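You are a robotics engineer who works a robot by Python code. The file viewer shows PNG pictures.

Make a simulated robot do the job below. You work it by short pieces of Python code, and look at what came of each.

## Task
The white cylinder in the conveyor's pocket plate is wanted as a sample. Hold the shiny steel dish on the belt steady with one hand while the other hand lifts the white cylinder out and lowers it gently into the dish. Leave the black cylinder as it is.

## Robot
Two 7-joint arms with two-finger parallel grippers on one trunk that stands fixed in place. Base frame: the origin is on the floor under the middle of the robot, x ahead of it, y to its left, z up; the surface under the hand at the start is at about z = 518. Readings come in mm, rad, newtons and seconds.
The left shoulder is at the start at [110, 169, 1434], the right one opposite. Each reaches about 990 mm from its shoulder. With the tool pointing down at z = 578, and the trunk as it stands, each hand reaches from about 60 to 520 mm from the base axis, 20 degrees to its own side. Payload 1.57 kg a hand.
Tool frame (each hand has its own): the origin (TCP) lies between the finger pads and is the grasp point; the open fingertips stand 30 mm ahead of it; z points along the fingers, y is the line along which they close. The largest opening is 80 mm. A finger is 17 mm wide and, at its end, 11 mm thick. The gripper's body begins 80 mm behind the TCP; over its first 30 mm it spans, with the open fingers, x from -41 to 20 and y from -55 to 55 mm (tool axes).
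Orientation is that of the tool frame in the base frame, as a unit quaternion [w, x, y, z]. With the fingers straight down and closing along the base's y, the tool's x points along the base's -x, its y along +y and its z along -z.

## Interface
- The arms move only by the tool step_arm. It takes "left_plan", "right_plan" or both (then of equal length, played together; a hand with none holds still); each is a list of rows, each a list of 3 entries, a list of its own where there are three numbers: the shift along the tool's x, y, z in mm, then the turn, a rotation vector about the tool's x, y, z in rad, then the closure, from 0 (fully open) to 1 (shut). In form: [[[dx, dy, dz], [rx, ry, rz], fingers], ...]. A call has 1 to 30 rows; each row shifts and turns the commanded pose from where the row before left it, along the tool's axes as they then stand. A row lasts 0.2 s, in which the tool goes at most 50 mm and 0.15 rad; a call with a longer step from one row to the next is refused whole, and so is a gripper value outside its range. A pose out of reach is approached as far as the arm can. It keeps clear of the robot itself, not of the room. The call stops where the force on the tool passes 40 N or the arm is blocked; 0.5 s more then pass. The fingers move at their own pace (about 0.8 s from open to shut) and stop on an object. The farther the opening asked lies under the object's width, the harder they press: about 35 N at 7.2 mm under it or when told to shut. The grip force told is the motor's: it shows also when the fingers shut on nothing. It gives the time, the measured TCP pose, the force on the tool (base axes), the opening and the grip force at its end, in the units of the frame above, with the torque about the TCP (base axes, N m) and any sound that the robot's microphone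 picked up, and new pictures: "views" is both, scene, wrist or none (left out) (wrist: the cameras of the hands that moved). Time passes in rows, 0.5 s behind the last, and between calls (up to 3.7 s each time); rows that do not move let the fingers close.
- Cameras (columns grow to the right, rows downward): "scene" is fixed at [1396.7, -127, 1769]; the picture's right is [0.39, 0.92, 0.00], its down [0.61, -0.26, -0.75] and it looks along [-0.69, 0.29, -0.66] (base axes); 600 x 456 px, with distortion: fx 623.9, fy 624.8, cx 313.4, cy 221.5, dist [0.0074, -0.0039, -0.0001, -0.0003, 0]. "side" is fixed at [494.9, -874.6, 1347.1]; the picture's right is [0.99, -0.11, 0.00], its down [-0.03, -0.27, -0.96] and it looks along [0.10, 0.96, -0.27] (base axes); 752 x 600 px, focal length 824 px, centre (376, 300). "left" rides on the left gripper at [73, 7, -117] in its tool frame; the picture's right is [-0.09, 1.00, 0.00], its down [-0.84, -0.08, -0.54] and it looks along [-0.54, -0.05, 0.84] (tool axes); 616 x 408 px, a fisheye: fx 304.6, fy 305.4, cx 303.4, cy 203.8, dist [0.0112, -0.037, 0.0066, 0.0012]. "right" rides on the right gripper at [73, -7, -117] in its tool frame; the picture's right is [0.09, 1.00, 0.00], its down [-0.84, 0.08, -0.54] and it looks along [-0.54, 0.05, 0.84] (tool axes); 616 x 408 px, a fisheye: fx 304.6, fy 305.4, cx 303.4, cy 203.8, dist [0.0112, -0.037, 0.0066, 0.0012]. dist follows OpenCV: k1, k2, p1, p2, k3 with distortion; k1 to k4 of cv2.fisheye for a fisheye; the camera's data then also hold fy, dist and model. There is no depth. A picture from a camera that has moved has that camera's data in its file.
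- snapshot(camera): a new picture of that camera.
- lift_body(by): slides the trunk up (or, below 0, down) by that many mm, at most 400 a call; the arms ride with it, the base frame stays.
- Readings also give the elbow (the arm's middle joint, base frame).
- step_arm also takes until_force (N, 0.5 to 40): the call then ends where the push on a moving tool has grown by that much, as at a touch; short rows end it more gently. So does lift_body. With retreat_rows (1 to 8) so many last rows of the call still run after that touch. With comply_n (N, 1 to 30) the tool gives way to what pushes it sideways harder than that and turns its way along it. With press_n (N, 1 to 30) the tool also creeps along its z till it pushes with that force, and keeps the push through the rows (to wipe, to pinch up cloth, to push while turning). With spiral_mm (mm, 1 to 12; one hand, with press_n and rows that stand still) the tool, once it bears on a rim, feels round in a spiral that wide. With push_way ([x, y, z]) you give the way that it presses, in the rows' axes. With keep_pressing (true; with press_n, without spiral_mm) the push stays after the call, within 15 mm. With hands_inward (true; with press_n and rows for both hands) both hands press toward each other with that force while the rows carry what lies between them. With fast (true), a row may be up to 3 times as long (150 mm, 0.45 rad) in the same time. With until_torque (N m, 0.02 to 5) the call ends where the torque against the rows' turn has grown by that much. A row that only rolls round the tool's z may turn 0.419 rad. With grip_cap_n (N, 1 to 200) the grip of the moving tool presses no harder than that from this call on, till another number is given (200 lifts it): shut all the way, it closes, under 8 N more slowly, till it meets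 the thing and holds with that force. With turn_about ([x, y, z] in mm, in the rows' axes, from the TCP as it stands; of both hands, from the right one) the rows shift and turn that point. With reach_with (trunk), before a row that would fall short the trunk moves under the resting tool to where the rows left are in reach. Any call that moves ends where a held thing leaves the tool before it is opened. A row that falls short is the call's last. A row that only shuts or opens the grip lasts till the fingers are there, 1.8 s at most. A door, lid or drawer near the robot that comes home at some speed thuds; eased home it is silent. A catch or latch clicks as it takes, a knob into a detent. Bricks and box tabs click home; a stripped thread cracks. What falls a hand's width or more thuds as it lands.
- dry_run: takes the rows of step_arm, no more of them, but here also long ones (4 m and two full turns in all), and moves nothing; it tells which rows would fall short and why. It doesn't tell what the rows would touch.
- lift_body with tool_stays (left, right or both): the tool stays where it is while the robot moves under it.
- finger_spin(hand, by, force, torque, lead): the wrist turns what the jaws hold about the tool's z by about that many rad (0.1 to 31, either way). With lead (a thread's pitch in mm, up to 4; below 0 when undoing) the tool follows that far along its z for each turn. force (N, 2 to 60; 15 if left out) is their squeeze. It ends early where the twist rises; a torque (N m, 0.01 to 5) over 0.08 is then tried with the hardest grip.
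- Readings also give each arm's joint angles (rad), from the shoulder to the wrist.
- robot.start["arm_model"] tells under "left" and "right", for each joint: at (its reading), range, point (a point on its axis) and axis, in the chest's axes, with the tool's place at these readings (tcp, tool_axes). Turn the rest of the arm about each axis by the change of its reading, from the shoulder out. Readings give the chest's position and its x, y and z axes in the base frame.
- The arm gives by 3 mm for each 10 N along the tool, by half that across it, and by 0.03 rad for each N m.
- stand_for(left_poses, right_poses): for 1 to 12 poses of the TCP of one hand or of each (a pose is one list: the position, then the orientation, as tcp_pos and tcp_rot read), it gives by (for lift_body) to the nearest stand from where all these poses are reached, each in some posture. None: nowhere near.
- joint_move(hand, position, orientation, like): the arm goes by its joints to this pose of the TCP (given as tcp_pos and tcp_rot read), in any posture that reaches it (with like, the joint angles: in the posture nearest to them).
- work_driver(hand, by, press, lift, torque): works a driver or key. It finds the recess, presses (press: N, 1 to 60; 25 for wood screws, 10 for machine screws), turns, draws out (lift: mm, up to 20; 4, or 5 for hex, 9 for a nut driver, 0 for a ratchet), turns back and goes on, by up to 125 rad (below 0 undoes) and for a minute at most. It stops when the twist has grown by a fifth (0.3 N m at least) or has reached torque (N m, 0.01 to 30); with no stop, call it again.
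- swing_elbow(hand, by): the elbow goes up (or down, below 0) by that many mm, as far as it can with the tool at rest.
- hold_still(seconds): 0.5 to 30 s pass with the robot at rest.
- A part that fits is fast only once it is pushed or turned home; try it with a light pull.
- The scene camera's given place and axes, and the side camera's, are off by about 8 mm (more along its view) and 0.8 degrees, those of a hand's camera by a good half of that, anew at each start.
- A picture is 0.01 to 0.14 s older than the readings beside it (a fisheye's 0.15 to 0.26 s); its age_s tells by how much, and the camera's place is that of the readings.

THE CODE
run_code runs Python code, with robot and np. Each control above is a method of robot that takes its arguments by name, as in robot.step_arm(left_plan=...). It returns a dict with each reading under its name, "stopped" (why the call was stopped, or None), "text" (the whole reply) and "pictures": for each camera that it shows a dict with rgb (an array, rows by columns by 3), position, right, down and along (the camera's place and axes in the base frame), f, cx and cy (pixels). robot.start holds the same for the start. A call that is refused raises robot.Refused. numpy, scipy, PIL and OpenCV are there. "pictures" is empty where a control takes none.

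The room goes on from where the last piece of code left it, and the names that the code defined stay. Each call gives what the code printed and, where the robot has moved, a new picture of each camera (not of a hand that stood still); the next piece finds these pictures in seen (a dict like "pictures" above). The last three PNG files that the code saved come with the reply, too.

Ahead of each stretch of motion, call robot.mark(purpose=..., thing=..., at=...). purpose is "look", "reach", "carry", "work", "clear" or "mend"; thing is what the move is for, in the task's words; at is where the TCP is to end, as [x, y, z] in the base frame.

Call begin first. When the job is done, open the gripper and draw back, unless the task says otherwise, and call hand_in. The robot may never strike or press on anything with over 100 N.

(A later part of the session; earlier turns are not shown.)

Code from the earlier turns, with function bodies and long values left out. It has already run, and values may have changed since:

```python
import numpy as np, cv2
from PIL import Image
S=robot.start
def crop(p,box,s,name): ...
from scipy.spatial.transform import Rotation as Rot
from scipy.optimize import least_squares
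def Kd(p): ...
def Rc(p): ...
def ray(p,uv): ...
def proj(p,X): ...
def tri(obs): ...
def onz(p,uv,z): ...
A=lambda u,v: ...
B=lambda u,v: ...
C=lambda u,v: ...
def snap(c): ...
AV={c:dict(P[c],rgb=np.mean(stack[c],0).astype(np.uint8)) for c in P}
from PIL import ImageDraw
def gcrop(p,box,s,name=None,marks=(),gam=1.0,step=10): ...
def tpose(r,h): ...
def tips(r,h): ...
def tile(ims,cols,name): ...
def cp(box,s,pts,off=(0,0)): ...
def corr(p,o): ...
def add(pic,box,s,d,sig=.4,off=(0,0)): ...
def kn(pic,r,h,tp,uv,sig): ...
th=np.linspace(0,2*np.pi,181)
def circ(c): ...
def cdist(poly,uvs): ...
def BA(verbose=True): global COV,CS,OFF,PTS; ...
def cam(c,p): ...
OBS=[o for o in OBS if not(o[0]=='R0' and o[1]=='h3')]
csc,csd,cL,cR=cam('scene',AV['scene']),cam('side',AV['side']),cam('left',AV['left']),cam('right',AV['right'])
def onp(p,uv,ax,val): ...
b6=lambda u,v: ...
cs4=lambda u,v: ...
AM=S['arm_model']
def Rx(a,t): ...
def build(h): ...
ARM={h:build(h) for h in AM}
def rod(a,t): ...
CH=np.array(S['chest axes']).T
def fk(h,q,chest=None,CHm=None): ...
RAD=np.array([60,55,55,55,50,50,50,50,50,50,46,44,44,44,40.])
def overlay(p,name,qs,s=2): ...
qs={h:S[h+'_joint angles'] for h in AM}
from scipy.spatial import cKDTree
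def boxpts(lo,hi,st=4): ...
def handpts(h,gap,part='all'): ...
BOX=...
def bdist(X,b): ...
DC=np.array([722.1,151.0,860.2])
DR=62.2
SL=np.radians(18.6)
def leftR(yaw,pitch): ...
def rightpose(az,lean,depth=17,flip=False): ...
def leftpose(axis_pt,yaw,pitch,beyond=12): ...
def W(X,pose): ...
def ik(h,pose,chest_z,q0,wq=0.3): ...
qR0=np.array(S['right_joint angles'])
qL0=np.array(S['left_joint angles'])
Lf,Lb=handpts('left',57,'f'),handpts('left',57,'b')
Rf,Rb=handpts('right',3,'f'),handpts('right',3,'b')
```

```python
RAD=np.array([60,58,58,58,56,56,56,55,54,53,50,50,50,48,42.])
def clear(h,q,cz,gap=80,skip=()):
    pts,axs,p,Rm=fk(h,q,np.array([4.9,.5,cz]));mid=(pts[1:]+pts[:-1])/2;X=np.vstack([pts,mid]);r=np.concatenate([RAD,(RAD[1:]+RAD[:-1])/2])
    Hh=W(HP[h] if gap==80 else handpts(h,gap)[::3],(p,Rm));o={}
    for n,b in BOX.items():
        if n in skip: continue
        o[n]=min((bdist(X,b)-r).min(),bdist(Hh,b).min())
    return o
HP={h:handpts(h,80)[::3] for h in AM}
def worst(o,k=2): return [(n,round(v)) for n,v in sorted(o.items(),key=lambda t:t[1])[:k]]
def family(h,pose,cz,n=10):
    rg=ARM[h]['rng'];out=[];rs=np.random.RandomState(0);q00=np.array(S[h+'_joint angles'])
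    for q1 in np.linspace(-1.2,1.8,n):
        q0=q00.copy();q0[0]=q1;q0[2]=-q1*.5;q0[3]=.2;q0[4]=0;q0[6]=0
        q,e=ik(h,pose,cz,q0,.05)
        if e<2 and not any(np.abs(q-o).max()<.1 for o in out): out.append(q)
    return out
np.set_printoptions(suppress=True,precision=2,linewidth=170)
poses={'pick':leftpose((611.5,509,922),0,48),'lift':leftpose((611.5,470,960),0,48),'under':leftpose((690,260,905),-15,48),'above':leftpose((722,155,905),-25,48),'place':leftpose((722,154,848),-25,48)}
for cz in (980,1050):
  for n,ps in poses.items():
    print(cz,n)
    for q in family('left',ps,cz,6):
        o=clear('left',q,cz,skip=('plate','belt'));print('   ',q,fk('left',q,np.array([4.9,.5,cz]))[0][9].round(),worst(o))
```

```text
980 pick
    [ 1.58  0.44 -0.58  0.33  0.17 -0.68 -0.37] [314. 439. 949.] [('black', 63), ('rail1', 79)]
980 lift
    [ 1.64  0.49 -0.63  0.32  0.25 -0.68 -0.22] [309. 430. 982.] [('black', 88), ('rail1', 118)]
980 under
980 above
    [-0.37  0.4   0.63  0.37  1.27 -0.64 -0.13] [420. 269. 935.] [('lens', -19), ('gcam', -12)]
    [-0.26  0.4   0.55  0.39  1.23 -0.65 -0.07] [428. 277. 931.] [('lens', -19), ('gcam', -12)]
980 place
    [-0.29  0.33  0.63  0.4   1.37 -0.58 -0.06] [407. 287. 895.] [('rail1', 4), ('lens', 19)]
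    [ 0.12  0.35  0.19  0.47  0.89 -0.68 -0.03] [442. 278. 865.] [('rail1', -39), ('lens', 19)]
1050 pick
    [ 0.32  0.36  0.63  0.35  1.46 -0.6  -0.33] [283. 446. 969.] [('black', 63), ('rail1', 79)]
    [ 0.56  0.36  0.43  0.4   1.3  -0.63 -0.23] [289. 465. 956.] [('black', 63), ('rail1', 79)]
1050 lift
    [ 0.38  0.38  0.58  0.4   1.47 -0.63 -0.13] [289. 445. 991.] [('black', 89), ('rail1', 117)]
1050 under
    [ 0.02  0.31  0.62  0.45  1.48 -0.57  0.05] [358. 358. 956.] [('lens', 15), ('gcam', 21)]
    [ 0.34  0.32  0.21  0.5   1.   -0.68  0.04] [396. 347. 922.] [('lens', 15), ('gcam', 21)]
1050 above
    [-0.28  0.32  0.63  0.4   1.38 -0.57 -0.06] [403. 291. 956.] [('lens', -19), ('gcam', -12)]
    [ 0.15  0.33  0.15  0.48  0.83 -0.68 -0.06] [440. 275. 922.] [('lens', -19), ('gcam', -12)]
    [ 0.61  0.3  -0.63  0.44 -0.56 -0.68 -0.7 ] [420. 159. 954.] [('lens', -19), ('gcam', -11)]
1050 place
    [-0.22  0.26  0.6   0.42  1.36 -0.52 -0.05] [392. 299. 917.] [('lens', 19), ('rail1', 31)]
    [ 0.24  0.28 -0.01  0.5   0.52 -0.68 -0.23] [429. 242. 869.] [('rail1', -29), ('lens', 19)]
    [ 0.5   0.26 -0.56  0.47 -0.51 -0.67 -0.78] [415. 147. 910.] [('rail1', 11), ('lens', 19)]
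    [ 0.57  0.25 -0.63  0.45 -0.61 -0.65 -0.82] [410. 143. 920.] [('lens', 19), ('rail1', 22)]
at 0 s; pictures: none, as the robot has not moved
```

```python
poses={'pick':leftpose((611.5,509,922),0,50),'lift':leftpose((611.5,440,950),0,50),'under':leftpose((650,270,900),0,50),'above':leftpose((722,155,900),-5,50),'place':leftpose((722,154,848),-10,50)}
for cz in (1150,1220,1290):
  for n,ps in poses.items():
    print(cz,n)
    for q in family('left',ps,cz,7):
        o=clear('left',q,cz,skip=('plate','belt'));print('   ',q,fk('left',q,np.array([4.9,.5,cz]))[0][9].round(),worst(o,3))
for az,lean in [(-90,0),(-80,10),(-70,25),(-60,35),(-50,40),(-45,45)]:
    print(az,lean,[round(ik('right',rightpose(az,lean),cz,qR0,.05)[1]) for cz in (1100,1150,1200,1250,1300,1349)])
```

```text
1150 pick
    [ 0.4   0.24  0.62  0.38  1.54 -0.49 -0.35] [248. 445. 998.] [('black', 63), ('rail1', 74), ('beam', 179)]
    [ 0.74  0.27  0.28  0.45  1.12 -0.58 -0.3 ] [273. 452. 964.] [('black', 63), ('rail1', 74), ('beam', 184)]
    [ 1.01  0.26 -0.11  0.47  0.53 -0.67 -0.49] [315. 418. 949.] [('black', 63), ('rail1', 74), ('beam', 171)]
    [ 1.23  0.24 -0.5   0.46 -0.18 -0.68 -0.87] [348. 362. 981.] [('black', 63), ('rail1', 74), ('beam', 129)]
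    [ 1.29  0.23 -0.58  0.44 -0.32 -0.67 -0.93] [349. 354. 992.] [('black', 63), ('rail1', 74), ('beam', 117)]
1150 lift
    [ 0.5   0.25  0.59  0.48  1.54 -0.5  -0.01] [ 244.  437. 1012.] [('rail1', 102), ('black', 110), ('gcam', 122)]
    [ 0.64  0.26  0.4   0.51  1.31 -0.57 -0.  ] [263. 439. 989.] [('rail1', 102), ('black', 110), ('gcam', 122)]
    [ 0.82  0.25  0.06  0.54  0.84 -0.68 -0.15] [306. 411. 958.] [('rail1', 102), ('black', 110), ('beam', 121)]
1150 under
    [ 0.26  0.18  0.59  0.59  1.23 -0.49  0.53] [296. 364. 986.] [('beam', 27), ('lens', 51), ('rail1', 55)]
    [ 0.29  0.18  0.5   0.59  1.13 -0.53  0.48] [304. 359. 969.] [('beam', 29), ('lens', 51), ('rail1', 55)]
    [ 0.28  0.18 -0.53  0.62 -0.84 -0.63 -0.9 ] [371. 117. 977.] [('beam', 26), ('lens', 51), ('rail1', 55)]
1150 above
    [-0.24  0.2   0.58  0.49  0.97 -0.51  0.48] [378. 272. 978.] [('gcam', 16), ('lens', 21), ('beam', 34)]
    [ 0.24  0.2  -0.55  0.51 -0.81 -0.54 -0.61] [380.  74. 973.] [('gcam', 16), ('lens', 21), ('beam', 51)]
    [ 0.3   0.19 -0.63  0.49 -0.91 -0.52 -0.65] [375.  70. 987.] [('gcam', 16), ('lens', 21), ('beam', 50)]
1150 place
    [-0.24  0.16  0.55  0.47  0.97 -0.45  0.34] [364. 279. 942.] [('lens', 41), ('gcam', 49), ('rail1', 67)]
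    [ 0.34  0.15 -0.55  0.49 -0.66 -0.51 -0.72] [371.  89. 942.] [('lens', 41), ('gcam', 49), ('rail1', 64)]
1220 pick
    [ 0.38  0.19  0.6   0.37  1.52 -0.43 -0.43] [ 239.  435. 1026.] [('black', 63), ('rail1', 74), ('beam', 164)]
    [ 0.72  0.22  0.27  0.43  1.07 -0.53 -0.41] [261. 434. 987.] [('black', 63), ('rail1', 74), ('beam', 165)]
    [ 0.99  0.21 -0.09  0.46  0.53 -0.62 -0.61] [302. 398. 972.] [('black', 63), ('rail1', 74), ('beam', 158)]
    [ 1.11  0.2  -0.3   0.46  0.17 -0.64 -0.79] [325. 370. 984.] [('black', 63), ('rail1', 74), ('beam', 135)]
    [ 1.31  0.18 -0.56  0.42 -0.28 -0.62 -1.04] [ 342.  341. 1019.] [('black', 63), ('rail1', 74), ('beam', 92)]
    [ 1.38  0.17 -0.63  0.41 -0.39 -0.6  -1.09] [ 342.  336. 1030.] [('black', 63), ('rail1', 74), ('beam', 80)]
1220 lift
    [ 0.48  0.18  0.6   0.48  1.48 -0.44 -0.08] [ 230.  426. 1038.] [('rail1', 102), ('black', 110), ('beam', 122)]
    [ 0.58  0.19  0.47  0.5   1.31 -0.49 -0.08] [ 241.  425. 1018.] [('rail1', 102), ('black', 110), ('beam', 122)]
    [ 0.69  0.19  0.29  0.52  1.09 -0.55 -0.13] [260. 414. 995.] [('rail1', 102), ('black', 110), ('beam', 121)]
    [ 0.84  0.18 -0.06  0.54  0.55 -0.66 -0.4 ] [307. 365. 973.] [('rail1', 102), ('beam', 107), ('black', 110)]
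    [ 0.95  0.17 -0.52  0.54 -0.41 -0.68 -1.01] [ 363.  277. 1026.] [('beam', 44), ('rail1', 102), ('black', 110)]
    [ 1.    0.17 -0.63  0.53 -0.61 -0.65 -1.12] [ 365.  265. 1047.] [('beam', 26), ('rail1', 102), ('black', 110)]
1220 under
    [ 0.2   0.11  0.58  0.56  1.06 -0.44  0.48] [ 280.  351. 1006.] [('beam', 24), ('lens', 51), ('rail1', 55)]
    [ 0.28  0.11  0.37  0.58  0.82 -0.51  0.3 ] [291. 327. 965.] [('beam', 29), ('lens', 51), ('rail1', 55)]
    [ 0.35  0.11 -0.5   0.59 -0.61 -0.57 -0.86] [347. 122. 990.] [('beam', 24), ('lens', 51), ('rail1', 55)]
    [ 0.37  0.11 -0.57  0.59 -0.71 -0.55 -0.94] [ 348.  114. 1006.] [('beam', 22), ('lens', 51), ('rail1', 55)]
1220 above
    [-0.29  0.14  0.55  0.47  0.85 -0.45  0.47] [ 362.  267. 1002.] [('gcam', 16), ('lens', 21), ('beam', 31)]
    [ 0.28  0.14 -0.52  0.48 -0.68 -0.48 -0.61] [363.  80. 997.] [('gcam', 16), ('lens', 21), ('beam', 48)]
    [ 0.37  0.13 -0.63  0.46 -0.81 -0.45 -0.69] [ 360.   73. 1015.] [('gcam', 16), ('lens', 21), ('beam', 46)]
1220 place
    [-0.4   0.1   0.61  0.42  0.96 -0.35  0.35] [348. 274. 984.] [('lens', 41), ('gcam', 49), ('rail1', 67)]
    [ 0.43  0.1  -0.54  0.45 -0.55 -0.44 -0.76] [356.  95. 973.] [('lens', 41), ('gcam', 49), ('rail1', 67)]
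    [ 0.52  0.09 -0.63  0.43 -0.66 -0.42 -0.83] [355.  90. 989.] [('lens', 41), ('gcam', 49), ('rail1', 67)]
1290 pick
    [ 0.26  0.14  0.6   0.32  1.56 -0.37 -0.57] [ 235.  422. 1061.] [('black', 63), ('rail1', 74), ('beam', 158)]
    [ 0.44  0.16  0.48  0.36  1.35 -0.41 -0.53] [ 239.  423. 1043.] [('black', 63), ('rail1', 74), ('beam', 154)]
    [ 1.    0.18 -0.11  0.43  0.49 -0.56 -0.75] [ 293.  378. 1004.] [('black', 63), ('rail1', 74), ('beam', 136)]
    [ 1.17  0.16 -0.33  0.42  0.13 -0.57 -0.94] [ 317.  352. 1020.] [('black', 63), ('rail1', 74), ('beam', 104)]
    [ 1.46  0.12 -0.61  0.36 -0.33 -0.54 -1.18] [ 331.  331. 1062.] [('beam', 54), ('black', 63), ('rail1', 74)]
1290 lift
    [ 0.43  0.12  0.56  0.45  1.38 -0.39 -0.18] [ 223.  411. 1063.] [('rail1', 102), ('black', 110), ('beam', 118)]
    [ 0.67  0.14  0.25  0.5   0.96 -0.51 -0.28] [ 250.  388. 1017.] [('rail1', 102), ('black', 110), ('beam', 113)]
    [ 0.85  0.13 -0.1   0.52  0.44 -0.6  -0.58] [ 296.  334. 1001.] [('beam', 90), ('rail1', 102), ('black', 110)]
    [ 1.02  0.12 -0.52  0.51 -0.33 -0.61 -1.09] [ 347.  267. 1054.] [('beam', 26), ('rail1', 102), ('black', 110)]
    [ 1.06  0.11 -0.58  0.5  -0.43 -0.6  -1.16] [ 350.  261. 1067.] [('beam', 14), ('rail1', 102), ('black', 110)]
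1290 under
    [ 0.08  0.05  0.56  0.52  0.9  -0.37  0.43] [ 266.  336. 1032.] [('beam', 21), ('lens', 51), ('rail1', 55)]
    [ 0.45  0.05 -0.44  0.55 -0.38 -0.5  -0.82] [ 322.  132. 1008.] [('beam', 22), ('lens', 51), ('rail1', 55)]
    [ 0.49  0.05 -0.53  0.54 -0.49 -0.49 -0.93] [ 327.  121. 1026.] [('beam', 19), ('lens', 51), ('rail1', 55)]
1290 above
    [-0.47  0.08  0.61  0.41  0.83 -0.35  0.51] [ 347.  263. 1046.] [('gcam', 16), ('beam', 17), ('lens', 21)]
    [ 0.46  0.08 -0.59  0.42 -0.67 -0.39 -0.7 ] [ 348.   82. 1042.] [('gcam', 16), ('lens', 21), ('beam', 43)]
1290 place
    [-0.55  0.06  0.58  0.35  0.9  -0.28  0.32] [ 340.  263. 1019.] [('lens', 41), ('gcam', 49), ('beam', 59)]
    [-0.39  0.08  0.47  0.39  0.74 -0.32  0.24] [338. 256. 999.] [('lens', 41), ('gcam', 49), ('beam', 66)]
    [ 0.62  0.06 -0.56  0.37 -0.49 -0.36 -0.84] [ 346.  102. 1015.] [('lens', 41), ('gcam', 49), ('rail1', 67)]
-90 0 [11, 10, 11, 15, 22, 31]
-80 10 [0, 0, 0, 2, 9, 19]
-70 25 [0, 0, 0, 0, 0, 0]
-60 35 [0, 0, 0, 0, 0, 0]
-50 40 [0, 0, 0, 0, 0, 7]
-45 45 [0, 0, 0, 0, 0, 13]
at 0 s; pictures: none, as the robot has not moved
```

```python
from scipy.interpolate import CubicSpline, PchipInterpolator
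from scipy.spatial.transform import Slerp
def rightpose(az,lean,depth=17):
    a=np.radians(az);rad=np.array([np.cos(a),np.sin(a),0]);tan=np.array([np.sin(a),-np.cos(a),0])
    up=rad*np.sin(SL)+np.array([0,0,np.cos(SL)]);n=rad*np.cos(SL)-np.array([0,0,np.sin(SL)])
    l=np.radians(lean);back=up*np.cos(l)+tan*np.sin(l);z=-back;y=-n;x=np.cross(y,z)
    span=depth*np.tan(l)+8.5/np.cos(l)+8.5*np.cos(l);smid=span/2-8.5*np.cos(l);sag=(span/2)**2/(2*62)
    tip=DC+rad*DR-n*(1.0+sag)/2-up*depth-tan*smid
    return tip+30*back,np.stack([x,y,z],1)
def path(wps,n,ease=True,ks=None):
    Pp=np.array([w[0] for w in wps],float);R0=wps[0][1];rv=np.array([Rot.from_matrix(w[1]@R0.T).as_rotvec() for w in wps])
    d=np.sqrt((np.diff(Pp,axis=0)**2).sum(1)+(250**2)*(np.diff(rv,axis=0)**2).sum(1));s=np.concatenate([[0],np.cumsum(d)]);s/=s[-1]
    fp,fr=PchipInterpolator(s,Pp),PchipInterpolator(s,rv)
    k=np.arange(n)+.5;ra=min(3.5,n/2);v=np.minimum(1,np.minimum(k/ra,(n-k)/ra)) if ease else np.ones(n);u=np.cumsum(v)/v.sum()
    return [(fp(t),Rot.from_rotvec(fr(t)).as_matrix()@R0) for t in u]
def rows(start,ps,g):
    out=[];p,Rm=start;g=np.broadcast_to(g,(len(ps),))
    for (q,Q),gi in zip(ps,g):
        out.append([[float(v) for v in Rm.T@(q-p)],[float(v) for v in Rot.from_matrix(Rm.T@Q).as_rotvec()],float(gi)]);p,Rm=q,Q
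    return out
def mx(rw): return round(max(np.linalg.norm(r[0]) for r in rw),1),round(max(np.linalg.norm(r[1]) for r in rw),3)
def ikd(h,pose,cz,q0,w):
    ch=np.array([4.9,.5,cz]);rg=ARM[h]['rng']
    def f(q):
        _,_,p,Rm=fk(h,q,ch);return np.concatenate([p-pose[0],200*Rot.from_matrix(Rm@pose[1].T).as_rotvec(),2*(q-q0)*w])
    s=least_squares(f,np.clip(q0,rg[:,0]+1e-3,rg[:,1]-1e-3),bounds=(rg[:,0],rg[:,1]),max_nfev=40)
    return s.x,np.linalg.norm(s.fun[:6])
def sim(h,ps,cz,q0,w=np.ones(7),gap=80,skip=(),every=2):
    q=np.array(q0,float)
    for i,ps_ in enumerate(ps):
        q,e=ikd(h,ps_,cz,q,w)
        if i%every==0 or i==len(ps)-1: print(i,ps_[0].round(),q,round(e),fk(h,q,np.array([4.9,.5,cz]))[0][9].round(),worst(clear(h,q,cz,gap,skip)))
    return q
DZ=130
L0=tpose(S,'left');R0=tpose(S,'right')
pick=leftpose((611.6,509,923),0,50,11)
preL=(pick[0]-pick[1][:,2]*45+[0,0,35+DZ],pick[1])
wl=[L0,(np.array([700,164,1215.]),leftR(0,18)),(np.array([722,215,1245.]),leftR(0,34)),(np.array([690,330,1245.]),leftR(0,42)),(np.array([615,470,1200.]),leftR(0,48)),preL]
pl=path(wl,20)
gr=rightpose(-52,38);preR=(gr[0]-gr[1][:,2]*70+[0,0,DZ],gr[1])
pr=path([R0,preR],20)
rl,rr=rows(L0,pl,0.05),rows(R0,pr,np.linspace(0,.65,20));print(mx(rl),mx(rr),preL[0],gr[0],preR[0])
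print(robot.dry_run(left_plan=rl,right_plan=rr)['text'])
q=sim('left',pl,1349,qL0);print();q=sim('left',pl,1349,qL0,np.array([1,3,2,4,1,3,1.]));print();qq=sim('right',pr,1349,qR0,every=5)
```

```text
(np.float64(37.2), np.float64(0.118)) (np.float64(10.0), np.float64(0.055)) [ 562.57  509.   1129.14] [753.14  95.38 866.96] [ 730.01   54.98 1049.24]
left hand would fall short: row 7, 8, 9, 10, 11, 12, 13, 14, 15, 16, 17, 18, 19, 20 (row 7: joint 3, 6 at its end (1 is at the shoulder); short by 23.0 mm and 0.087 rad; another posture of the arm reaches the last pose; with reach_with the robot looks for a place from which the rows are in reach)
0 [ 658.  168. 1178.] [ 0.82  0.65 -0.51  0.08  0.35 -0.68  0.33] 1 [ 473.  232. 1395.] [('beam', 1), ('gcam', 6)]
2 [ 679.  165. 1194.] [ 0.86  0.65 -0.53  0.1   0.32 -0.66  0.36] 0 [ 466.  232. 1397.] [('beam', 8), ('gcam', 23)]
4 [ 705.  166. 1221.] [ 1.    0.64 -0.62  0.13  0.25 -0.61  0.39] 0 [ 446.  241. 1392.] [('beam', 8), ('gcam', 52)]
6 [ 722.  210. 1245.] [ 0.89  0.47 -0.63  0.28 -0.36 -0.68  0.06] 3 [ 443.  222. 1327.] [('beam', 21), ('gcam', 86)]
8 [ 711.  269. 1245.] [ 0.84  0.39 -0.63  0.36 -0.61 -0.68 -0.26] 7 [ 433.  220. 1295.] [('beam', -10), ('gcam', 84)]
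10 [ 687.  337. 1245.] [ 0.9   0.36 -0.63  0.41 -0.64 -0.68 -0.47] 11 [ 420.  247. 1281.] [('beam', -17), ('gcam', 75)]
12 [ 659.  403. 1233.] [ 1.04  0.33 -0.63  0.42 -0.56 -0.68 -0.62] 12 [ 401.  290. 1265.] [('beam', -20), ('gcam', 91)]
14 [ 624.  459. 1208.] [ 1.19  0.29 -0.63  0.43 -0.47 -0.68 -0.76] 12 [ 377.  328. 1244.] [('beam', -12), ('gcam', 129)]
16 [ 588.  494. 1168.] [ 1.25  0.24 -0.63  0.46 -0.46 -0.68 -0.94] 12 [ 357.  338. 1215.] [('beam', -4), ('gcam', 155)]
18 [ 565.  508. 1134.] [ 1.28  0.21 -0.63  0.48 -0.46 -0.68 -1.07] 11 [ 345.  338. 1195.] [('beam', 0), ('gcam', 168)]
19 [ 563.  509. 1129.] [ 1.28  0.2  -0.63  0.48 -0.46 -0.68 -1.08] 10 [ 344.  337. 1192.] [('beam', 1), ('gcam', 169)]

0 [ 658.  168. 1178.] [ 0.82  0.65 -0.51  0.08  0.35 -0.68  0.33] 1 [ 473.  232. 1395.] [('beam', 1), ('gcam', 6)]
2 [ 679.  165. 1194.] [ 0.86  0.65 -0.53  0.1   0.32 -0.66  0.36] 0 [ 466.  232. 1397.] [('beam', 8), ('gcam', 23)]
4 [ 705.  166. 1221.] [ 1.    0.64 -0.62  0.13  0.25 -0.61  0.39] 0 [ 446.  241. 1392.] [('beam', 8), ('gcam', 52)]
6 [ 722.  210. 1245.] [ 0.89  0.47 -0.63  0.28 -0.36 -0.68  0.06] 3 [ 443.  222. 1327.] [('beam', 21), ('gcam', 86)]
8 [ 711.  269. 1245.] [ 0.84  0.39 -0.63  0.36 -0.61 -0.68 -0.26] 7 [ 433.  220. 1295.] [('beam', -10), ('gcam', 84)]
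10 [ 687.  337. 1245.] [ 0.9   0.36 -0.63  0.41 -0.64 -0.68 -0.47] 11 [ 420.  247. 1281.] [('beam', -17), ('gcam', 75)]
12 [ 659.  403. 1233.] [ 1.04  0.33 -0.63  0.42 -0.56 -0.68 -0.62] 12 [ 401.  290. 1265.] [('beam', -20), ('gcam', 91)]
14 [ 624.  459. 1208.] [ 1.19  0.29 -0.63  0.43 -0.47 -0.68 -0.76] 12 [ 377.  328. 1244.] [('beam', -12), ('gcam', 129)]
16 [ 588.  494. 1168.] [ 1.25  0.24 -0.63  0.46 -0.46 -0.68 -0.94] 12 [ 357.  338. 1215.] [('beam', -4), ('gcam', 155)]
18 [ 565.  508. 1134.] [ 1.28  0.21 -0.63  0.48 -0.46 -0.68 -1.07] 11 [ 345.  338. 1195.] [('beam', 0), ('gcam', 168)]
19 [ 563.  509. 1129.] [ 1.28  0.2  -0.63  0.48 -0.46 -0.68 -1.08] 10 [ 344.  337. 1192.] [('beam', 1), ('gcam', 169)]

0 [ 707. -103. 1089.] [ 0.35  0.6  -0.3   0.01  0.13 -0.59  0.28] 0 [ 518. -158. 1349.] [('belt', 239), ('gcam', 241)]
5 [ 712.  -63. 1079.] [ 0.54  0.54 -0.44  0.08  0.12 -0.58  0.24] 0 [ 499. -170. 1309.] [('gcam', 204), ('lens', 228)]
10 [ 720.  -15. 1067.] [ 0.66  0.48 -0.53  0.11  0.09 -0.52  0.09] 0 [ 481. -171. 1271.] [('gcam', 156), ('lens', 181)]
15 [ 727.   33. 1055.] [ 0.7   0.42 -0.56  0.11  0.11 -0.46 -0.13] 0 [ 469. -166. 1234.] [('gcam', 110), ('lens', 135)]
19 [ 730.   55. 1049.] [ 0.68  0.4  -0.55  0.11  0.15 -0.43 -0.26] 0 [ 467. -162. 1217.] [('gcam', 92), ('lens', 116)]
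at 0 s; pictures: scene, side
```

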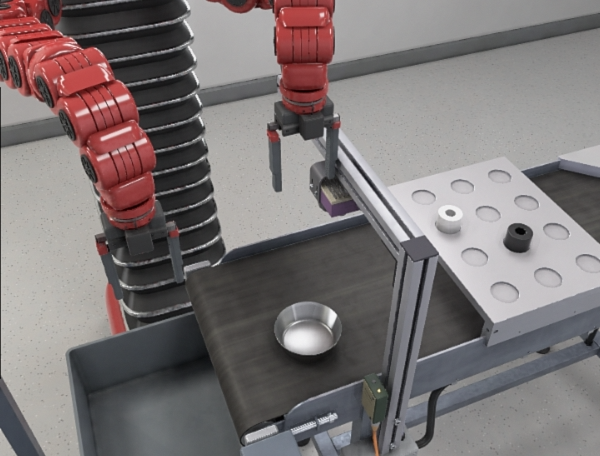

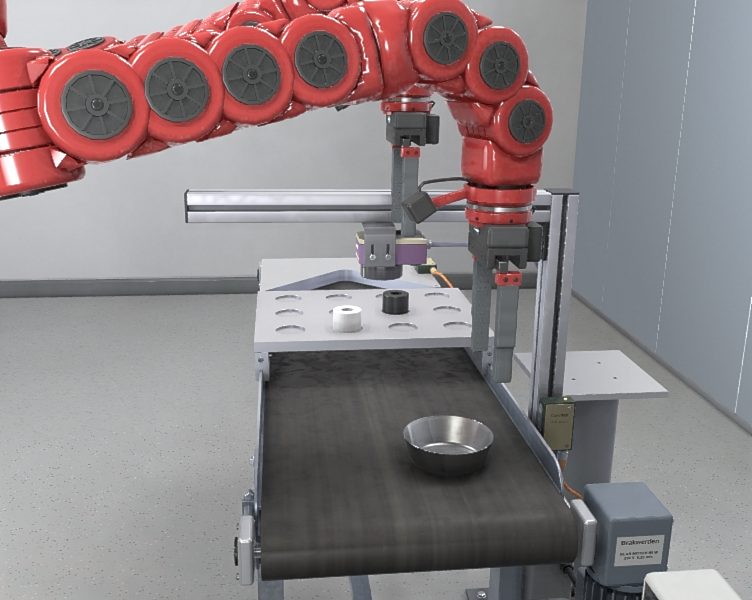

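```python
def ypr(Rm):
    z=Rm[:,2];return round(np.degrees(np.arctan2(-Rm[0,1],Rm[1,1]))),round(np.degrees(np.arccos(-z[2]))),round(np.degrees(np.arcsin(Rm[2,1])))
def jlin(h,qa,qb,cz,n=10,gap=80):
    for t in np.linspace(0,1,n+1):
        q=np.array(qa)+(np.array(qb)-qa)*t;pts,_,p,Rm=fk(h,q,np.array([4.9,.5,cz]));print(round(t,1),p.round(),ypr(Rm),pts[9].round(),worst(clear(h,q,cz,gap)))
fam=family('left',preL,1349,9)
for q in fam: print(q,fk('left',q)[0][9].round(),worst(clear('left',q,1349)))
qA=min(fam,key=lambda q:abs(q[2]-.5))
jlin('left',qL0,qA,1349)
for name,wl in {'a':[L0,(np.array([720,164,1205.]),leftR(0,18)),(np.array([790,215,1245.]),leftR(5,38)),(np.array([780,340,1245.]),leftR(12,40)),(np.array([720,490,1225.]),leftR(15,42)),(np.array([640,530,1170.]),leftR(5,47)),preL],
 'b':[L0,(np.array([720,164,1205.]),leftR(0,18)),(np.array([780,215,1245.]),leftR(0,34)),(np.array([750,340,1245.]),leftR(0,36)),(np.array([690,490,1215.]),leftR(-5,40)),(np.array([620,520,1160.]),leftR(-5,46)),preL]}.items():
    pl=path(wl,24);print(name,robot.dry_run(left_plan=rows(L0,pl,0.05))['text']);sim('left',pl,1349,qL0,every=3)
```

```text
[ 0.55  0.23  0.61  0.42  1.62 -0.49 -0.3 ] [ 211.  453. 1193.] [('beam', 135), ('gcam', 167)]
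[ 0.85  0.25  0.27  0.48  1.19 -0.59 -0.27] [ 240.  457. 1154.] [('beam', 139), ('gcam', 167)]
[ 1.04  0.24 -0.04  0.5   0.74 -0.68 -0.42] [ 280.  430. 1137.] [('beam', 115), ('gcam', 167)]
code14:3: RuntimeWarning: invalid value encountered in arccos
  z=Rm[:,2];return round(np.degrees(np.arctan2(-Rm[0,1],Rm[1,1]))),round(np.degrees(np.arccos(-z[2]))),round(np.degrees(np.arcsin(Rm[2,1])))
Traceback (most recent call last):
  File "code14", line 10, in <module>
    jlin('left',qL0,qA,1349)
    ~~~~^^^^^^^^^^^^^^^^^^^^
  File "code14", line 6, in jlin
    q=np.array(qa)+(np.array(qb)-qa)*t;pts,_,p,Rm=fk(h,q,np.array([4.9,.5,cz]));print(round(t,1),p.round(),ypr(Rm),pts[9].round(),worst(clear(h,q,cz,gap)))
                                                                                                           ~~~^^^^
  File "code14", line 3, in ypr
    z=Rm[:,2];return round(np.degrees(np.arctan2(-Rm[0,1],Rm[1,1]))),round(np.degrees(np.arccos(-z[2]))),round(np.degrees(np.arcsin(Rm[2,1])))
                                                                     ~~~~~^^^^^^^^^^^^^^^^^^^^^^^^^^^^^^
ValueError: cannot convert float NaN to integer
at 0 s; pictures: none, as the robot has not moved
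```

```python
def ypr(Rm):
    z=Rm[:,2];return round(np.degrees(np.arctan2(-Rm[0,1],Rm[1,1]))),round(np.degrees(np.arccos(np.clip(-z[2],-1,1)))),round(np.degrees(np.arcsin(Rm[2,1])))
jlin('left',qL0,qA,1349)
for name,wl in {'a':[L0,(np.array([720,164,1205.]),leftR(0,18)),(np.array([790,215,1245.]),leftR(5,38)),(np.array([780,340,1245.]),leftR(12,40)),(np.array([720,490,1225.]),leftR(15,42)),(np.array([640,530,1170.]),leftR(5,47)),preL],
 'b':[L0,(np.array([720,164,1205.]),leftR(0,18)),(np.array([780,215,1245.]),leftR(0,34)),(np.array([750,340,1245.]),leftR(0,36)),(np.array([690,490,1215.]),leftR(-5,40)),(np.array([620,520,1160.]),leftR(-5,46)),preL]}.items():
    pl=path(wl,24);print(name,robot.dry_run(left_plan=rows(L0,pl,0.05))['text']);sim('left',pl,1349,qL0,every=3)
```

```text
0.0 [ 651.  169. 1179.] (0, 0, 0) [ 470.  234. 1395.] [('beam', 0), ('gcam', 8)]
0.1 [ 692.  182. 1207.] (0, 17, -15) [ 476.  284. 1384.] [('beam', -4), ('gcam', 23)]
0.2 [ 724.  222. 1230.] (0, 32, -27) [ 472.  333. 1361.] [('beam', -6), ('gcam', 52)]
0.3 [ 743.  282. 1241.] (0, 43, -34) [ 458.  377. 1329.] [('beam', 32), ('gcam', 77)]
0.4 [ 744.  350. 1239.] (0, 51, -38) [ 435.  414. 1292.] [('beam', 48), ('gcam', 112)]
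0.5 [ 728.  417. 1228.] (1, 57, -37) [ 402.  441. 1257.] [('beam', 52), ('gcam', 131)]
0.6 [ 698.  473. 1211.] (2, 59, -34) [ 363.  459. 1226.] [('beam', 65), ('gcam', 152)]
0.7 [ 660.  511. 1193.] (4, 60, -27) [ 321.  468. 1203.] [('beam', 85), ('gcam', 176)]
0.8 [ 622.  529. 1175.] (5, 58, -19) [ 279.  469. 1190.] [('beam', 103), ('gcam', 188)]
0.9 [ 590.  528. 1155.] (4, 55, -9) [ 241.  464. 1187.] [('beam', 118), ('gcam', 184)]
1.0 [ 563.  509. 1129.] (0, 50, 0) [ 211.  453. 1193.] [('beam', 135), ('gcam', 167)]
a left hand would fall short: row 23, 24 (row 23: joint 3, 6 at its end (1 is at the shoulder); short by 7.0 mm and 0.0 rad; another posture of the arm reaches the last pose; with reach_with the robot looks for a place from which the rows are in reach)
0 [ 658.  168. 1177.] [ 0.81  0.65 -0.5   0.08  0.34 -0.68  0.33] 0 [ 473.  231. 1395.] [('beam', 1), ('gcam', 6)]
3 [ 706.  164. 1198.] [ 0.85  0.65 -0.53  0.09  0.28 -0.62  0.34] 0 [ 467.  230. 1395.] [('beam', 9), ('gcam', 30)]
6 [ 775.  189. 1236.] [ 0.93  0.65 -0.57  0.09  0.15 -0.51  0.36] 0 [ 460.  241. 1390.] [('beam', 22), ('post', 77)]
9 [ 787.  267. 1245.] [ 1.06  0.64 -0.58  0.1   0.1  -0.47  0.36] 0 [ 448.  281. 1382.] [('beam', 31), ('post', 64)]
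12 [ 772.  380. 1244.] [ 1.19  0.61 -0.55  0.11  0.09 -0.47  0.23] 0 [ 429.  343. 1371.] [('beam', 72), ('post', 99)]
15 [ 728.  481. 1228.] [ 1.39  0.56 -0.56  0.13  0.07 -0.47  0.05] 0 [ 389.  401. 1342.] [('beam', 125), ('gcam', 165)]
18 [ 659.  527. 1182.] [ 1.51  0.36 -0.63  0.27 -0.2  -0.56 -0.46] 0 [ 351.  402. 1252.] [('beam', 74), ('gcam', 186)]
21 [ 581.  518. 1138.] [ 1.32  0.23 -0.61  0.45 -0.38 -0.68 -0.97] 0 [ 344.  356. 1199.] [('beam', 14), ('gcam', 173)]
23 [ 563.  509. 1129.] [ 1.28  0.2  -0.63  0.48 -0.46 -0.68 -1.08] 10 [ 344.  337. 1192.] [('beam', 1), ('gcam', 169)]
b left hand would fall short: row 23 (row 23: joint 3, 6 at its end (1 is at the shoulder); short by 13.0 mm and 0.017 rad; another posture of the arm reaches the last pose; with reach_with the robot looks for a place from which the rows are in reach)
0 [ 658.  168. 1177.] [ 0.81  0.65 -0.5   0.08  0.35 -0.68  0.33] 0 [ 473.  231. 1395.] [('beam', 1), ('gcam', 5)]
3 [ 702.  164. 1196.] [ 0.85  0.65 -0.53  0.09  0.28 -0.62  0.34] 0 [ 467.  230. 1395.] [('beam', 9), ('gcam', 26)]
6 [ 766.  188. 1235.] [ 0.9   0.65 -0.54  0.09  0.2  -0.53  0.3 ] 0 [ 463.  244. 1395.] [('beam', 20), ('post', 85)]
9 [ 772.  264. 1245.] [ 1.05  0.61 -0.55  0.12  0.18 -0.52  0.17] 0 [ 448.  295. 1380.] [('beam', 31), ('post', 83)]
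12 [ 742.  367. 1244.] [ 1.22  0.57 -0.54  0.16  0.18 -0.55 -0.04] 0 [ 419.  361. 1357.] [('beam', 58), ('gcam', 101)]
15 [ 708.  465. 1226.] [ 1.29  0.52 -0.46  0.18  0.27 -0.56 -0.34] 0 [ 388.  424. 1329.] [('beam', 115), ('gcam', 139)]
18 [ 649.  514. 1182.] [ 1.36  0.38 -0.46  0.3   0.11 -0.63 -0.6 ] 0 [ 354.  430. 1250.] [('beam', 87), ('gcam', 173)]
21 [ 578.  514. 1136.] [ 1.38  0.23 -0.63  0.43 -0.37 -0.68 -1.  ] 3 [ 340.  361. 1201.] [('beam', 22), ('gcam', 172)]
23 [ 563.  509. 1129.] [ 1.28  0.2  -0.63  0.48 -0.46 -0.68 -1.08] 10 [ 344.  337. 1192.] [('beam', 1), ('gcam', 169)]
at 0 s; pictures: scene, side
```

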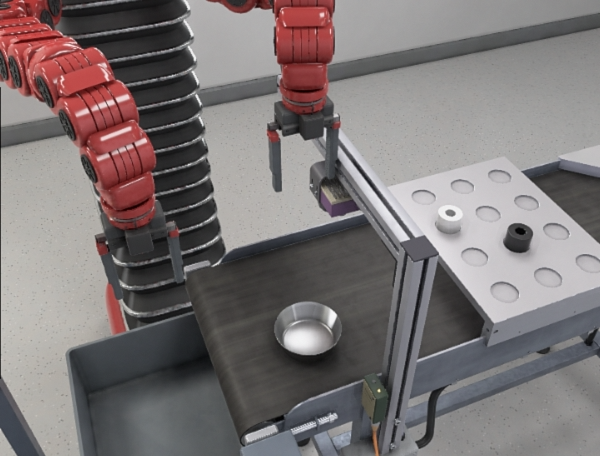

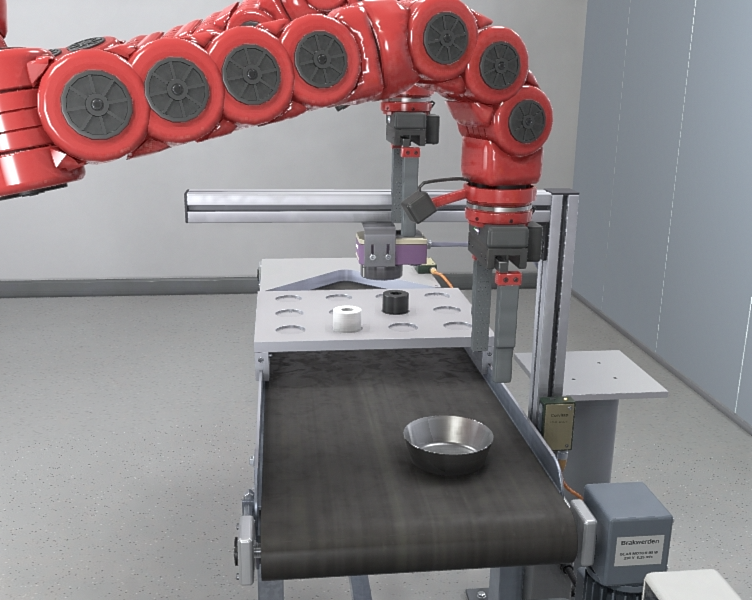

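```python
def fkpose(h,q,cz=1349):
    _,_,p,Rm=fk(h,q,np.array([4.9,.5,cz]));U,_,Vt=np.linalg.svd(Rm);return p,U@Vt
w1=(np.array([712,164,1218.]),leftR(0,19))
q1=qL0.copy()
for ps_ in path([L0,w1],4,False): q1,e=ikd('left',ps_,1349,q1,np.ones(7))
print(q1,e)
qA=fam[0]*.8+fam[1]*.2;qA,e=ikd('left',preL,1349,qA,np.ones(7));print(qA,e)
wl=[L0,w1]+[fkpose('left',q1+(qA-q1)*t) for t in (.15,.3,.45,.6,.75,.88)]+[preL]
for w in wl: print(w[0].round(),ypr(w[1]))
pl=path(wl,24);rl=rows(L0,pl,0.05);print(mx(rl),robot.dry_run(left_plan=rl)['text'])
for w in (np.ones(7),np.array([1,3,2,4,1,3,1.]),np.array([2,2,2,1.5,1,1,1.])): qe=sim('left',pl,1349,qL0,w,every=3);print()
```

```text
[ 0.91  0.65 -0.57  0.11  0.26 -0.61  0.37] 0.0017782751759046803
[ 0.62  0.24  0.54  0.44  1.54 -0.51 -0.28] 0.0006381359915517947
[ 655.  169. 1176.] (0, 0, 0)
[ 712.  164. 1218.] (0, 19, 0)
[ 753.  213. 1268.] (0, 34, -19)
[ 769.  304. 1291.] (-1, 49, -30)
[ 751.  405. 1280.] (0, 59, -34)
[ 705.  486. 1248.] (2, 63, -30)
[ 647.  529. 1209.] (5, 62, -21)
[ 600.  531. 1171.] (4, 57, -10)
[ 563.  509. 1129.] (0, 50, 0)
(np.float64(39.0), np.float64(0.148)) every row is in reach
0 [ 658.  168. 1178.] [ 0.82  0.65 -0.51  0.08  0.34 -0.68  0.34] 0 [ 473.  231. 1395.] [('beam', 1), ('gcam', 7)]
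3 [ 705.  164. 1211.] [ 0.91  0.65 -0.57  0.11  0.27 -0.62  0.37] 0 [ 458.  234. 1396.] [('beam', 9), ('gcam', 42)]
6 [ 749.  202. 1262.] [ 0.87  0.59 -0.42  0.16  0.41 -0.6   0.28] 0 [ 465.  295. 1385.] [('beam', 34), ('gcam', 101)]
9 [ 768.  289. 1290.] [ 0.89  0.54 -0.3   0.19  0.62 -0.57  0.18] 0 [ 449.  370. 1352.] [('beam', 74), ('post', 112)]
12 [ 754.  395. 1282.] [ 0.97  0.48 -0.23  0.23  0.72 -0.55  0.08] 0 [ 413.  426. 1298.] [('beam', 74), ('post', 158)]
15 [ 704.  488. 1247.] [ 1.04  0.4  -0.16  0.3   0.75 -0.55 -0.04] 0 [ 364.  457. 1236.] [('beam', 86), ('gcam', 186)]
18 [ 628.  530. 1195.] [ 1.06  0.31 -0.09  0.41  0.76 -0.6  -0.2 ] 0 [ 313.  455. 1177.] [('beam', 102), ('gcam', 193)]
21 [ 572.  518. 1141.] [ 1.04  0.25 -0.02  0.48  0.78 -0.66 -0.37] 0 [ 280.  439. 1143.] [('beam', 118), ('gcam', 175)]
23 [ 563.  509. 1129.] [ 1.02  0.24 -0.01  0.5   0.79 -0.67 -0.4 ] 0 [ 276.  434. 1138.] [('beam', 120), ('gcam', 167)]

0 [ 658.  168. 1178.] [ 0.82  0.65 -0.51  0.08  0.34 -0.68  0.34] 0 [ 473.  231. 1395.] [('beam', 1), ('gcam', 7)]
3 [ 705.  164. 1211.] [ 0.91  0.65 -0.57  0.11  0.27 -0.62  0.37] 0 [ 458.  234. 1396.] [('beam', 9), ('gcam', 42)]
6 [ 749.  202. 1262.] [ 0.92  0.62 -0.45  0.13  0.47 -0.58  0.28] 0 [ 460.  298. 1396.] [('beam', 34), ('gcam', 101)]
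9 [ 768.  289. 1290.] [ 1.01  0.57 -0.37  0.15  0.66 -0.53  0.17] 0 [ 440.  375. 1368.] [('beam', 74), ('post', 112)]
12 [ 754.  395. 1282.] [ 1.19  0.51 -0.37  0.18  0.69 -0.49  0.05] 0 [ 398.  432. 1318.] [('beam', 107), ('post', 158)]
15 [ 704.  488. 1247.] [ 1.41  0.42 -0.45  0.23  0.54 -0.5  -0.11] 0 [ 346.  455. 1258.] [('beam', 115), ('gcam', 186)]
18 [ 628.  530. 1195.] [ 1.5   0.29 -0.56  0.35  0.1  -0.59 -0.46] 0 [ 324.  414. 1205.] [('beam', 77), ('gcam', 193)]
21 [ 572.  518. 1141.] [ 1.36  0.21 -0.63  0.46 -0.37 -0.68 -0.97] 2 [ 337.  355. 1196.] [('beam', 17), ('gcam', 176)]
23 [ 563.  509. 1129.] [ 1.28  0.2  -0.63  0.48 -0.46 -0.68 -1.08] 10 [ 344.  337. 1192.] [('beam', 1), ('gcam', 169)]

0 [ 658.  168. 1178.] [ 0.82  0.65 -0.51  0.08  0.34 -0.68  0.34] 0 [ 472.  231. 1395.] [('beam', 1), ('gcam', 7)]
3 [ 705.  164. 1211.] [ 0.9   0.63 -0.56  0.12  0.23 -0.63  0.36] 0 [ 459.  233. 1390.] [('beam', 9), ('gcam', 42)]
6 [ 749.  202. 1262.] [ 0.9   0.61 -0.44  0.14  0.44 -0.59  0.28] 0 [ 462.  297. 1391.] [('beam', 34), ('gcam', 101)]
9 [ 768.  289. 1290.] [ 0.95  0.56 -0.33  0.17  0.63 -0.55  0.18] 0 [ 445.  373. 1359.] [('beam', 74), ('post', 112)]
12 [ 754.  395. 1282.] [ 1.02  0.48 -0.26  0.22  0.7  -0.54  0.08] 0 [ 410.  427. 1301.] [('beam', 80), ('post', 158)]
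15 [ 704.  488. 1247.] [ 1.07  0.4  -0.2   0.3   0.72 -0.55 -0.05] 0 [ 364.  456. 1237.] [('beam', 88), ('gcam', 186)]
18 [ 628.  530. 1195.] [ 1.1   0.31 -0.14  0.41  0.69 -0.6  -0.22] 0 [ 316.  451. 1177.] [('beam', 99), ('gcam', 193)]
21 [ 572.  518. 1141.] [ 1.08  0.25 -0.1   0.49  0.66 -0.67 -0.43] 0 [ 289.  430. 1143.] [('beam', 106), ('gcam', 175)]
23 [ 563.  509. 1129.] [ 1.04  0.24 -0.04  0.5   0.73 -0.68 -0.43] 0 [ 281.  430. 1137.] [('beam', 114), ('gcam', 167)]
at 0 s; pictures: scene, side
```

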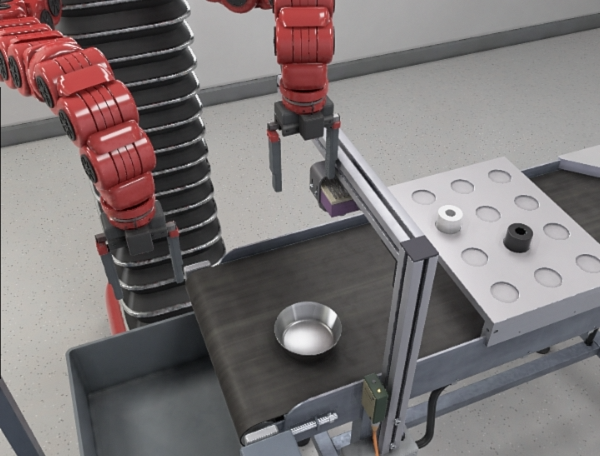

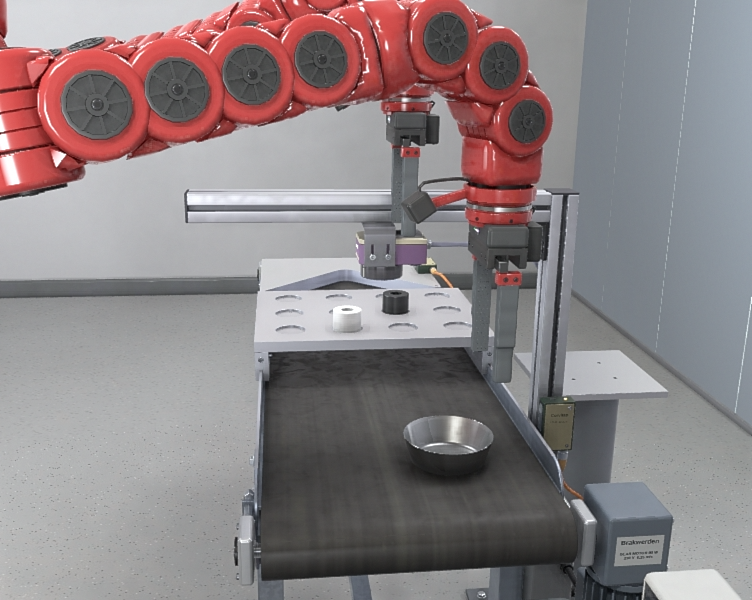

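```python
PIT=51
def LP(x,y,z,yaw=0): return leftpose((x,y,z),yaw,PIT,11)
pick=LP(611.6,509,924)
route=[pick,LP(611.6,509,942),LP(616,470,950),LP(628,400,935),LP(648,325,903),LP(680,245,900),LP(722,153,900,0),LP(722,153,849,-8)]
pc=path([(preL[0]-[0,0,DZ],preL[1]),pick],4)+path(route,26)
for w in (np.ones(7),np.array([1,3,2,4,1,3,1.])): sim('left',pc,1219,qA,w,gap=50,skip=('plate','belt'),every=2);print()
up=lambda p:(p[0]+[0,0,DZ],p[1])
for az,lean,yaw in [(-52,38,-8),(-60,30,-8),(-70,25,-8),(-90,15,-8)]:
    gr=rightpose(az,lean);place=LP(722,153,849,yaw)
    a=path([L0,up(LP(722,153,960,0)),up(place)],12);b=path([R0,up(gr)],6)+[up(gr)]*6
    t=cKDTree(W(np.vstack([Rf,Rb]),gr))
    print(az,lean,round(t.query(W(Lf,place))[0].min()),round(t.query(W(Lb,place))[0].min()),robot.dry_run(left_plan=rows(L0,a,0.29),right_plan=rows(R0,b,0.97))['text'])
```

```text
0 [567. 509. 991.] [ 0.6   0.23  0.54  0.43  1.53 -0.5  -0.3 ] 0 [ 217.  455. 1049.] [('black', 107), ('rail1', 133)]
2 [593. 509. 944.] [ 0.51  0.2   0.52  0.4   1.43 -0.46 -0.39] 0 [ 236.  441. 1018.] [('black', 74), ('rail1', 82)]
4 [597. 509. 940.] [ 0.49  0.2   0.52  0.4   1.42 -0.45 -0.4 ] 0 [ 239.  439. 1015.] [('black', 71), ('rail1', 77)]
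6 [597. 506. 957.] [ 0.5   0.21  0.52  0.4   1.43 -0.47 -0.36] 0 [ 241.  442. 1026.] [('black', 73), ('rail1', 94)]
8 [603. 461. 962.] [ 0.49  0.19  0.55  0.45  1.43 -0.45 -0.17] 0 [ 237.  430. 1029.] [('rail1', 99), ('black', 103)]
10 [609. 421. 953.] [ 0.46  0.17  0.57  0.49  1.4  -0.44 -0.02] 0 [ 239.  417. 1026.] [('rail1', 91), ('beam', 107)]
12 [617. 383. 940.] [ 0.41  0.15  0.59  0.51  1.33 -0.42  0.11] 0 [ 244.  402. 1021.] [('beam', 77), ('rail1', 78)]
14 [627. 346. 921.] [ 0.33  0.12  0.6   0.53  1.24 -0.4   0.23] 0 [ 253.  385. 1012.] [('beam', 57), ('rail1', 59)]
16 [639. 309. 914.] [ 0.23  0.11  0.6   0.54  1.14 -0.41  0.35] 0 [ 269.  368. 1008.] [('beam', 39), ('lens', 53)]
18 [654. 271. 912.] [ 0.12  0.11  0.59  0.54  1.04 -0.42  0.45] 0 [ 292.  346. 1005.] [('beam', 27), ('lens', 42)]
20 [671. 231. 912.] [-0.02  0.12  0.58  0.53  0.93 -0.44  0.53] 0 [ 316.  321. 1003.] [('beam', 26), ('lens', 31)]
22 [693. 183. 912.] [-0.2   0.12  0.56  0.51  0.81 -0.46  0.58] 0 [ 345.  283. 1000.] [('lens', 24), ('gcam', 26)]
24 [707. 154. 912.] [-0.32  0.13  0.55  0.48  0.74 -0.46  0.6 ] 0 [362. 256. 998.] [('gcam', 29), ('lens', 35)]
26 [707. 153. 891.] [-0.33  0.12  0.55  0.47  0.77 -0.43  0.53] 0 [355. 262. 987.] [('gcam', 36), ('lens', 39)]
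28 [707. 155. 864.] [-0.33  0.1   0.54  0.45  0.82 -0.38  0.41] 0 [348. 268. 972.] [('lens', 46), ('gcam', 51)]
29 [707. 155. 861.] [-0.33  0.1   0.54  0.44  0.82 -0.38  0.39] 0 [347. 269. 971.] [('lens', 47), ('gcam', 54)]

0 [567. 509. 991.] [ 0.61  0.23  0.54  0.43  1.52 -0.5  -0.29] 0 [ 218.  455. 1049.] [('black', 107), ('rail1', 133)]
2 [593. 509. 944.] [ 0.53  0.2   0.5   0.41  1.4  -0.46 -0.38] 0 [ 237.  441. 1015.] [('black', 74), ('rail1', 82)]
4 [597. 509. 940.] [ 0.52  0.2   0.5   0.4   1.39 -0.46 -0.39] 0 [ 241.  440. 1012.] [('black', 71), ('rail1', 77)]
6 [597. 506. 957.] [ 0.52  0.21  0.51  0.41  1.4  -0.47 -0.35] 0 [ 242.  442. 1023.] [('black', 73), ('rail1', 94)]
8 [603. 461. 962.] [ 0.51  0.19  0.53  0.46  1.41 -0.46 -0.17] 0 [ 239.  430. 1026.] [('rail1', 99), ('black', 103)]
10 [609. 421. 953.] [ 0.48  0.17  0.55  0.49  1.37 -0.44 -0.02] 0 [ 240.  417. 1022.] [('rail1', 91), ('beam', 107)]
12 [617. 383. 940.] [ 0.43  0.15  0.55  0.52  1.29 -0.43  0.11] 0 [ 246.  401. 1015.] [('rail1', 78), ('beam', 78)]
14 [627. 346. 921.] [ 0.35  0.13  0.55  0.53  1.19 -0.42  0.21] 0 [ 256.  383. 1003.] [('beam', 58), ('rail1', 59)]
16 [639. 309. 914.] [ 0.26  0.12  0.56  0.54  1.1  -0.42  0.33] 0 [ 272.  365. 1000.] [('beam', 39), ('lens', 53)]
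18 [654. 271. 912.] [ 0.14  0.12  0.56  0.54  1.   -0.43  0.43] 0 [293. 344. 999.] [('beam', 27), ('lens', 42)]
20 [671. 231. 912.] [-0.    0.12  0.56  0.53  0.91 -0.45  0.51] 0 [317. 319. 998.] [('beam', 26), ('lens', 31)]
22 [693. 183. 912.] [-0.19  0.13  0.55  0.51  0.79 -0.46  0.57] 0 [346. 282. 997.] [('lens', 24), ('gcam', 26)]
24 [707. 154. 912.] [-0.31  0.13  0.54  0.49  0.72 -0.47  0.59] 0 [362. 255. 996.] [('gcam', 29), ('lens', 35)]
26 [707. 153. 891.] [-0.3   0.12  0.52  0.47  0.73 -0.43  0.5 ] 0 [356. 259. 981.] [('gcam', 36), ('lens', 39)]
28 [707. 155. 864.] [-0.29  0.11  0.5   0.45  0.76 -0.4   0.38] 0 [348. 264. 964.] [('lens', 46), ('gcam', 51)]
29 [707. 155. 861.] [-0.29  0.11  0.49  0.45  0.76 -0.39  0.36] 0 [347. 265. 962.] [('lens', 47), ('gcam', 54)]

-52 38 16 50 left hand would fall short: row 3, 4, 5, 6, 7, 8, 9, 10, 11, 12 (row 3: joint 3, 6 at its end (1 is at the shoulder); short by 9.0 mm and 0.14 rad; another posture of the arm reaches the last pose; with reach_with the robot looks for a place from which the rows are in reach)
-60 30 10 46 left hand would fall short: row 3, 4, 5, 6, 7, 8, 9, 10, 11, 12 (row 3: joint 3, 6 at its end (1 is at the shoulder); short by 9.0 mm and 0.14 rad; another posture of the arm reaches the last pose; with reach_with the robot looks for a place from which the rows are in reach)
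-70 25 5 41 left hand would fall short: row 3, 4, 5, 6, 7, 8, 9, 10, 11, 12 (row 3: joint 3, 6 at its end (1 is at the shoulder); short by 9.0 mm and 0.14 rad; another posture of the arm reaches the last pose; with reach_with the robot looks for a place from which the rows are in reach)
-90 15 6 39 left hand would fall short: row 3, 4, 5, 6, 7, 8, 9, 10, 11, 12 (row 3: joint 3, 6 at its end (1 is at the shoulder); short by 9.0 mm and 0.14 rad; another posture of the arm reaches the last pose; with reach_with the robot looks for a place from which the rows are in reach)
at 0 s; pictures: scene, side
```

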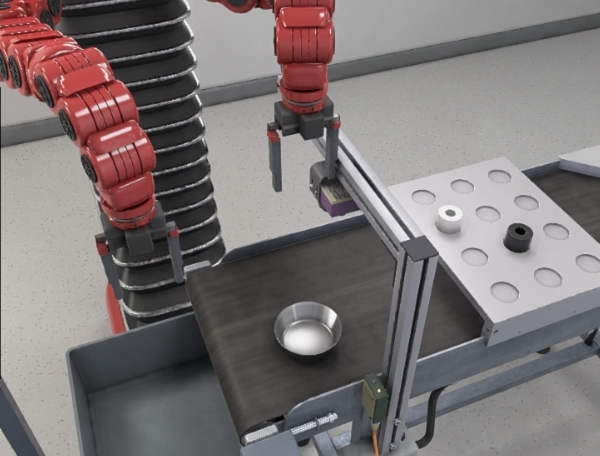

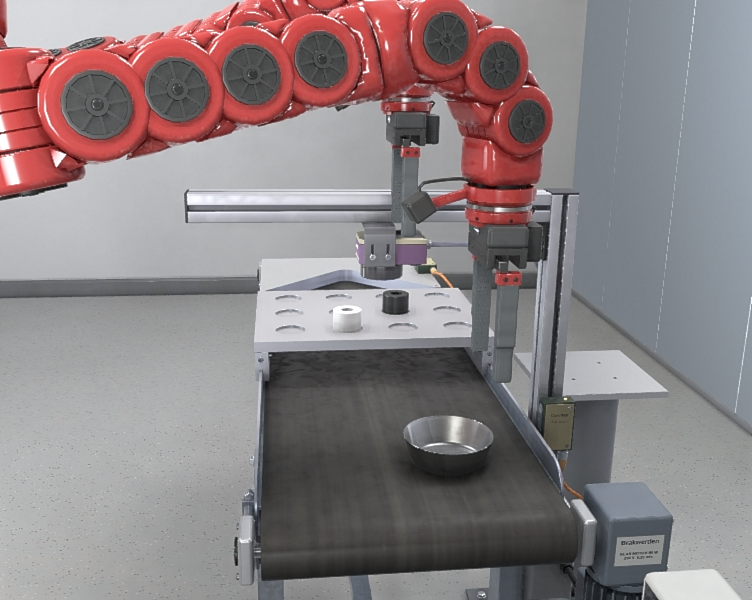

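```python
sh=np.array([0,0,10.]);up=lambda p:(p[0]+sh,p[1])
for az,lean,yaw in [(-52,38,-8),(-60,30,-8),(-70,25,-8),(-90,15,-8),(-120,10,0)]:
    gr=rightpose(az,lean);place=LP(722,153,849,yaw)
    a=path([L0,(np.array([655,200,1000.]),leftR(0,5)),up(LP(722,200,930,0)),up(LP(722,153,900,0)),up(place)],16);b=path([R0,up(gr)],6)+[up(gr)]*10
    print(az,lean,robot.dry_run(left_plan=rows(L0,a,0.29),right_plan=rows(R0,b,0.97))['text'])
```

```text
-52 38 every row is in reach
-60 30 every row is in reach
-70 25 every row is in reach
-90 15 every row is in reach
-120 10 left hand would fall short: row 14, 15, 16 (row 14: the arm would meet the other arm; short by 14.0 mm and 0.0 rad; another posture of the arm reaches the last pose; with reach_with the robot looks for a place from which the rows are in reach)
at 0 s; pictures: scene, side
```

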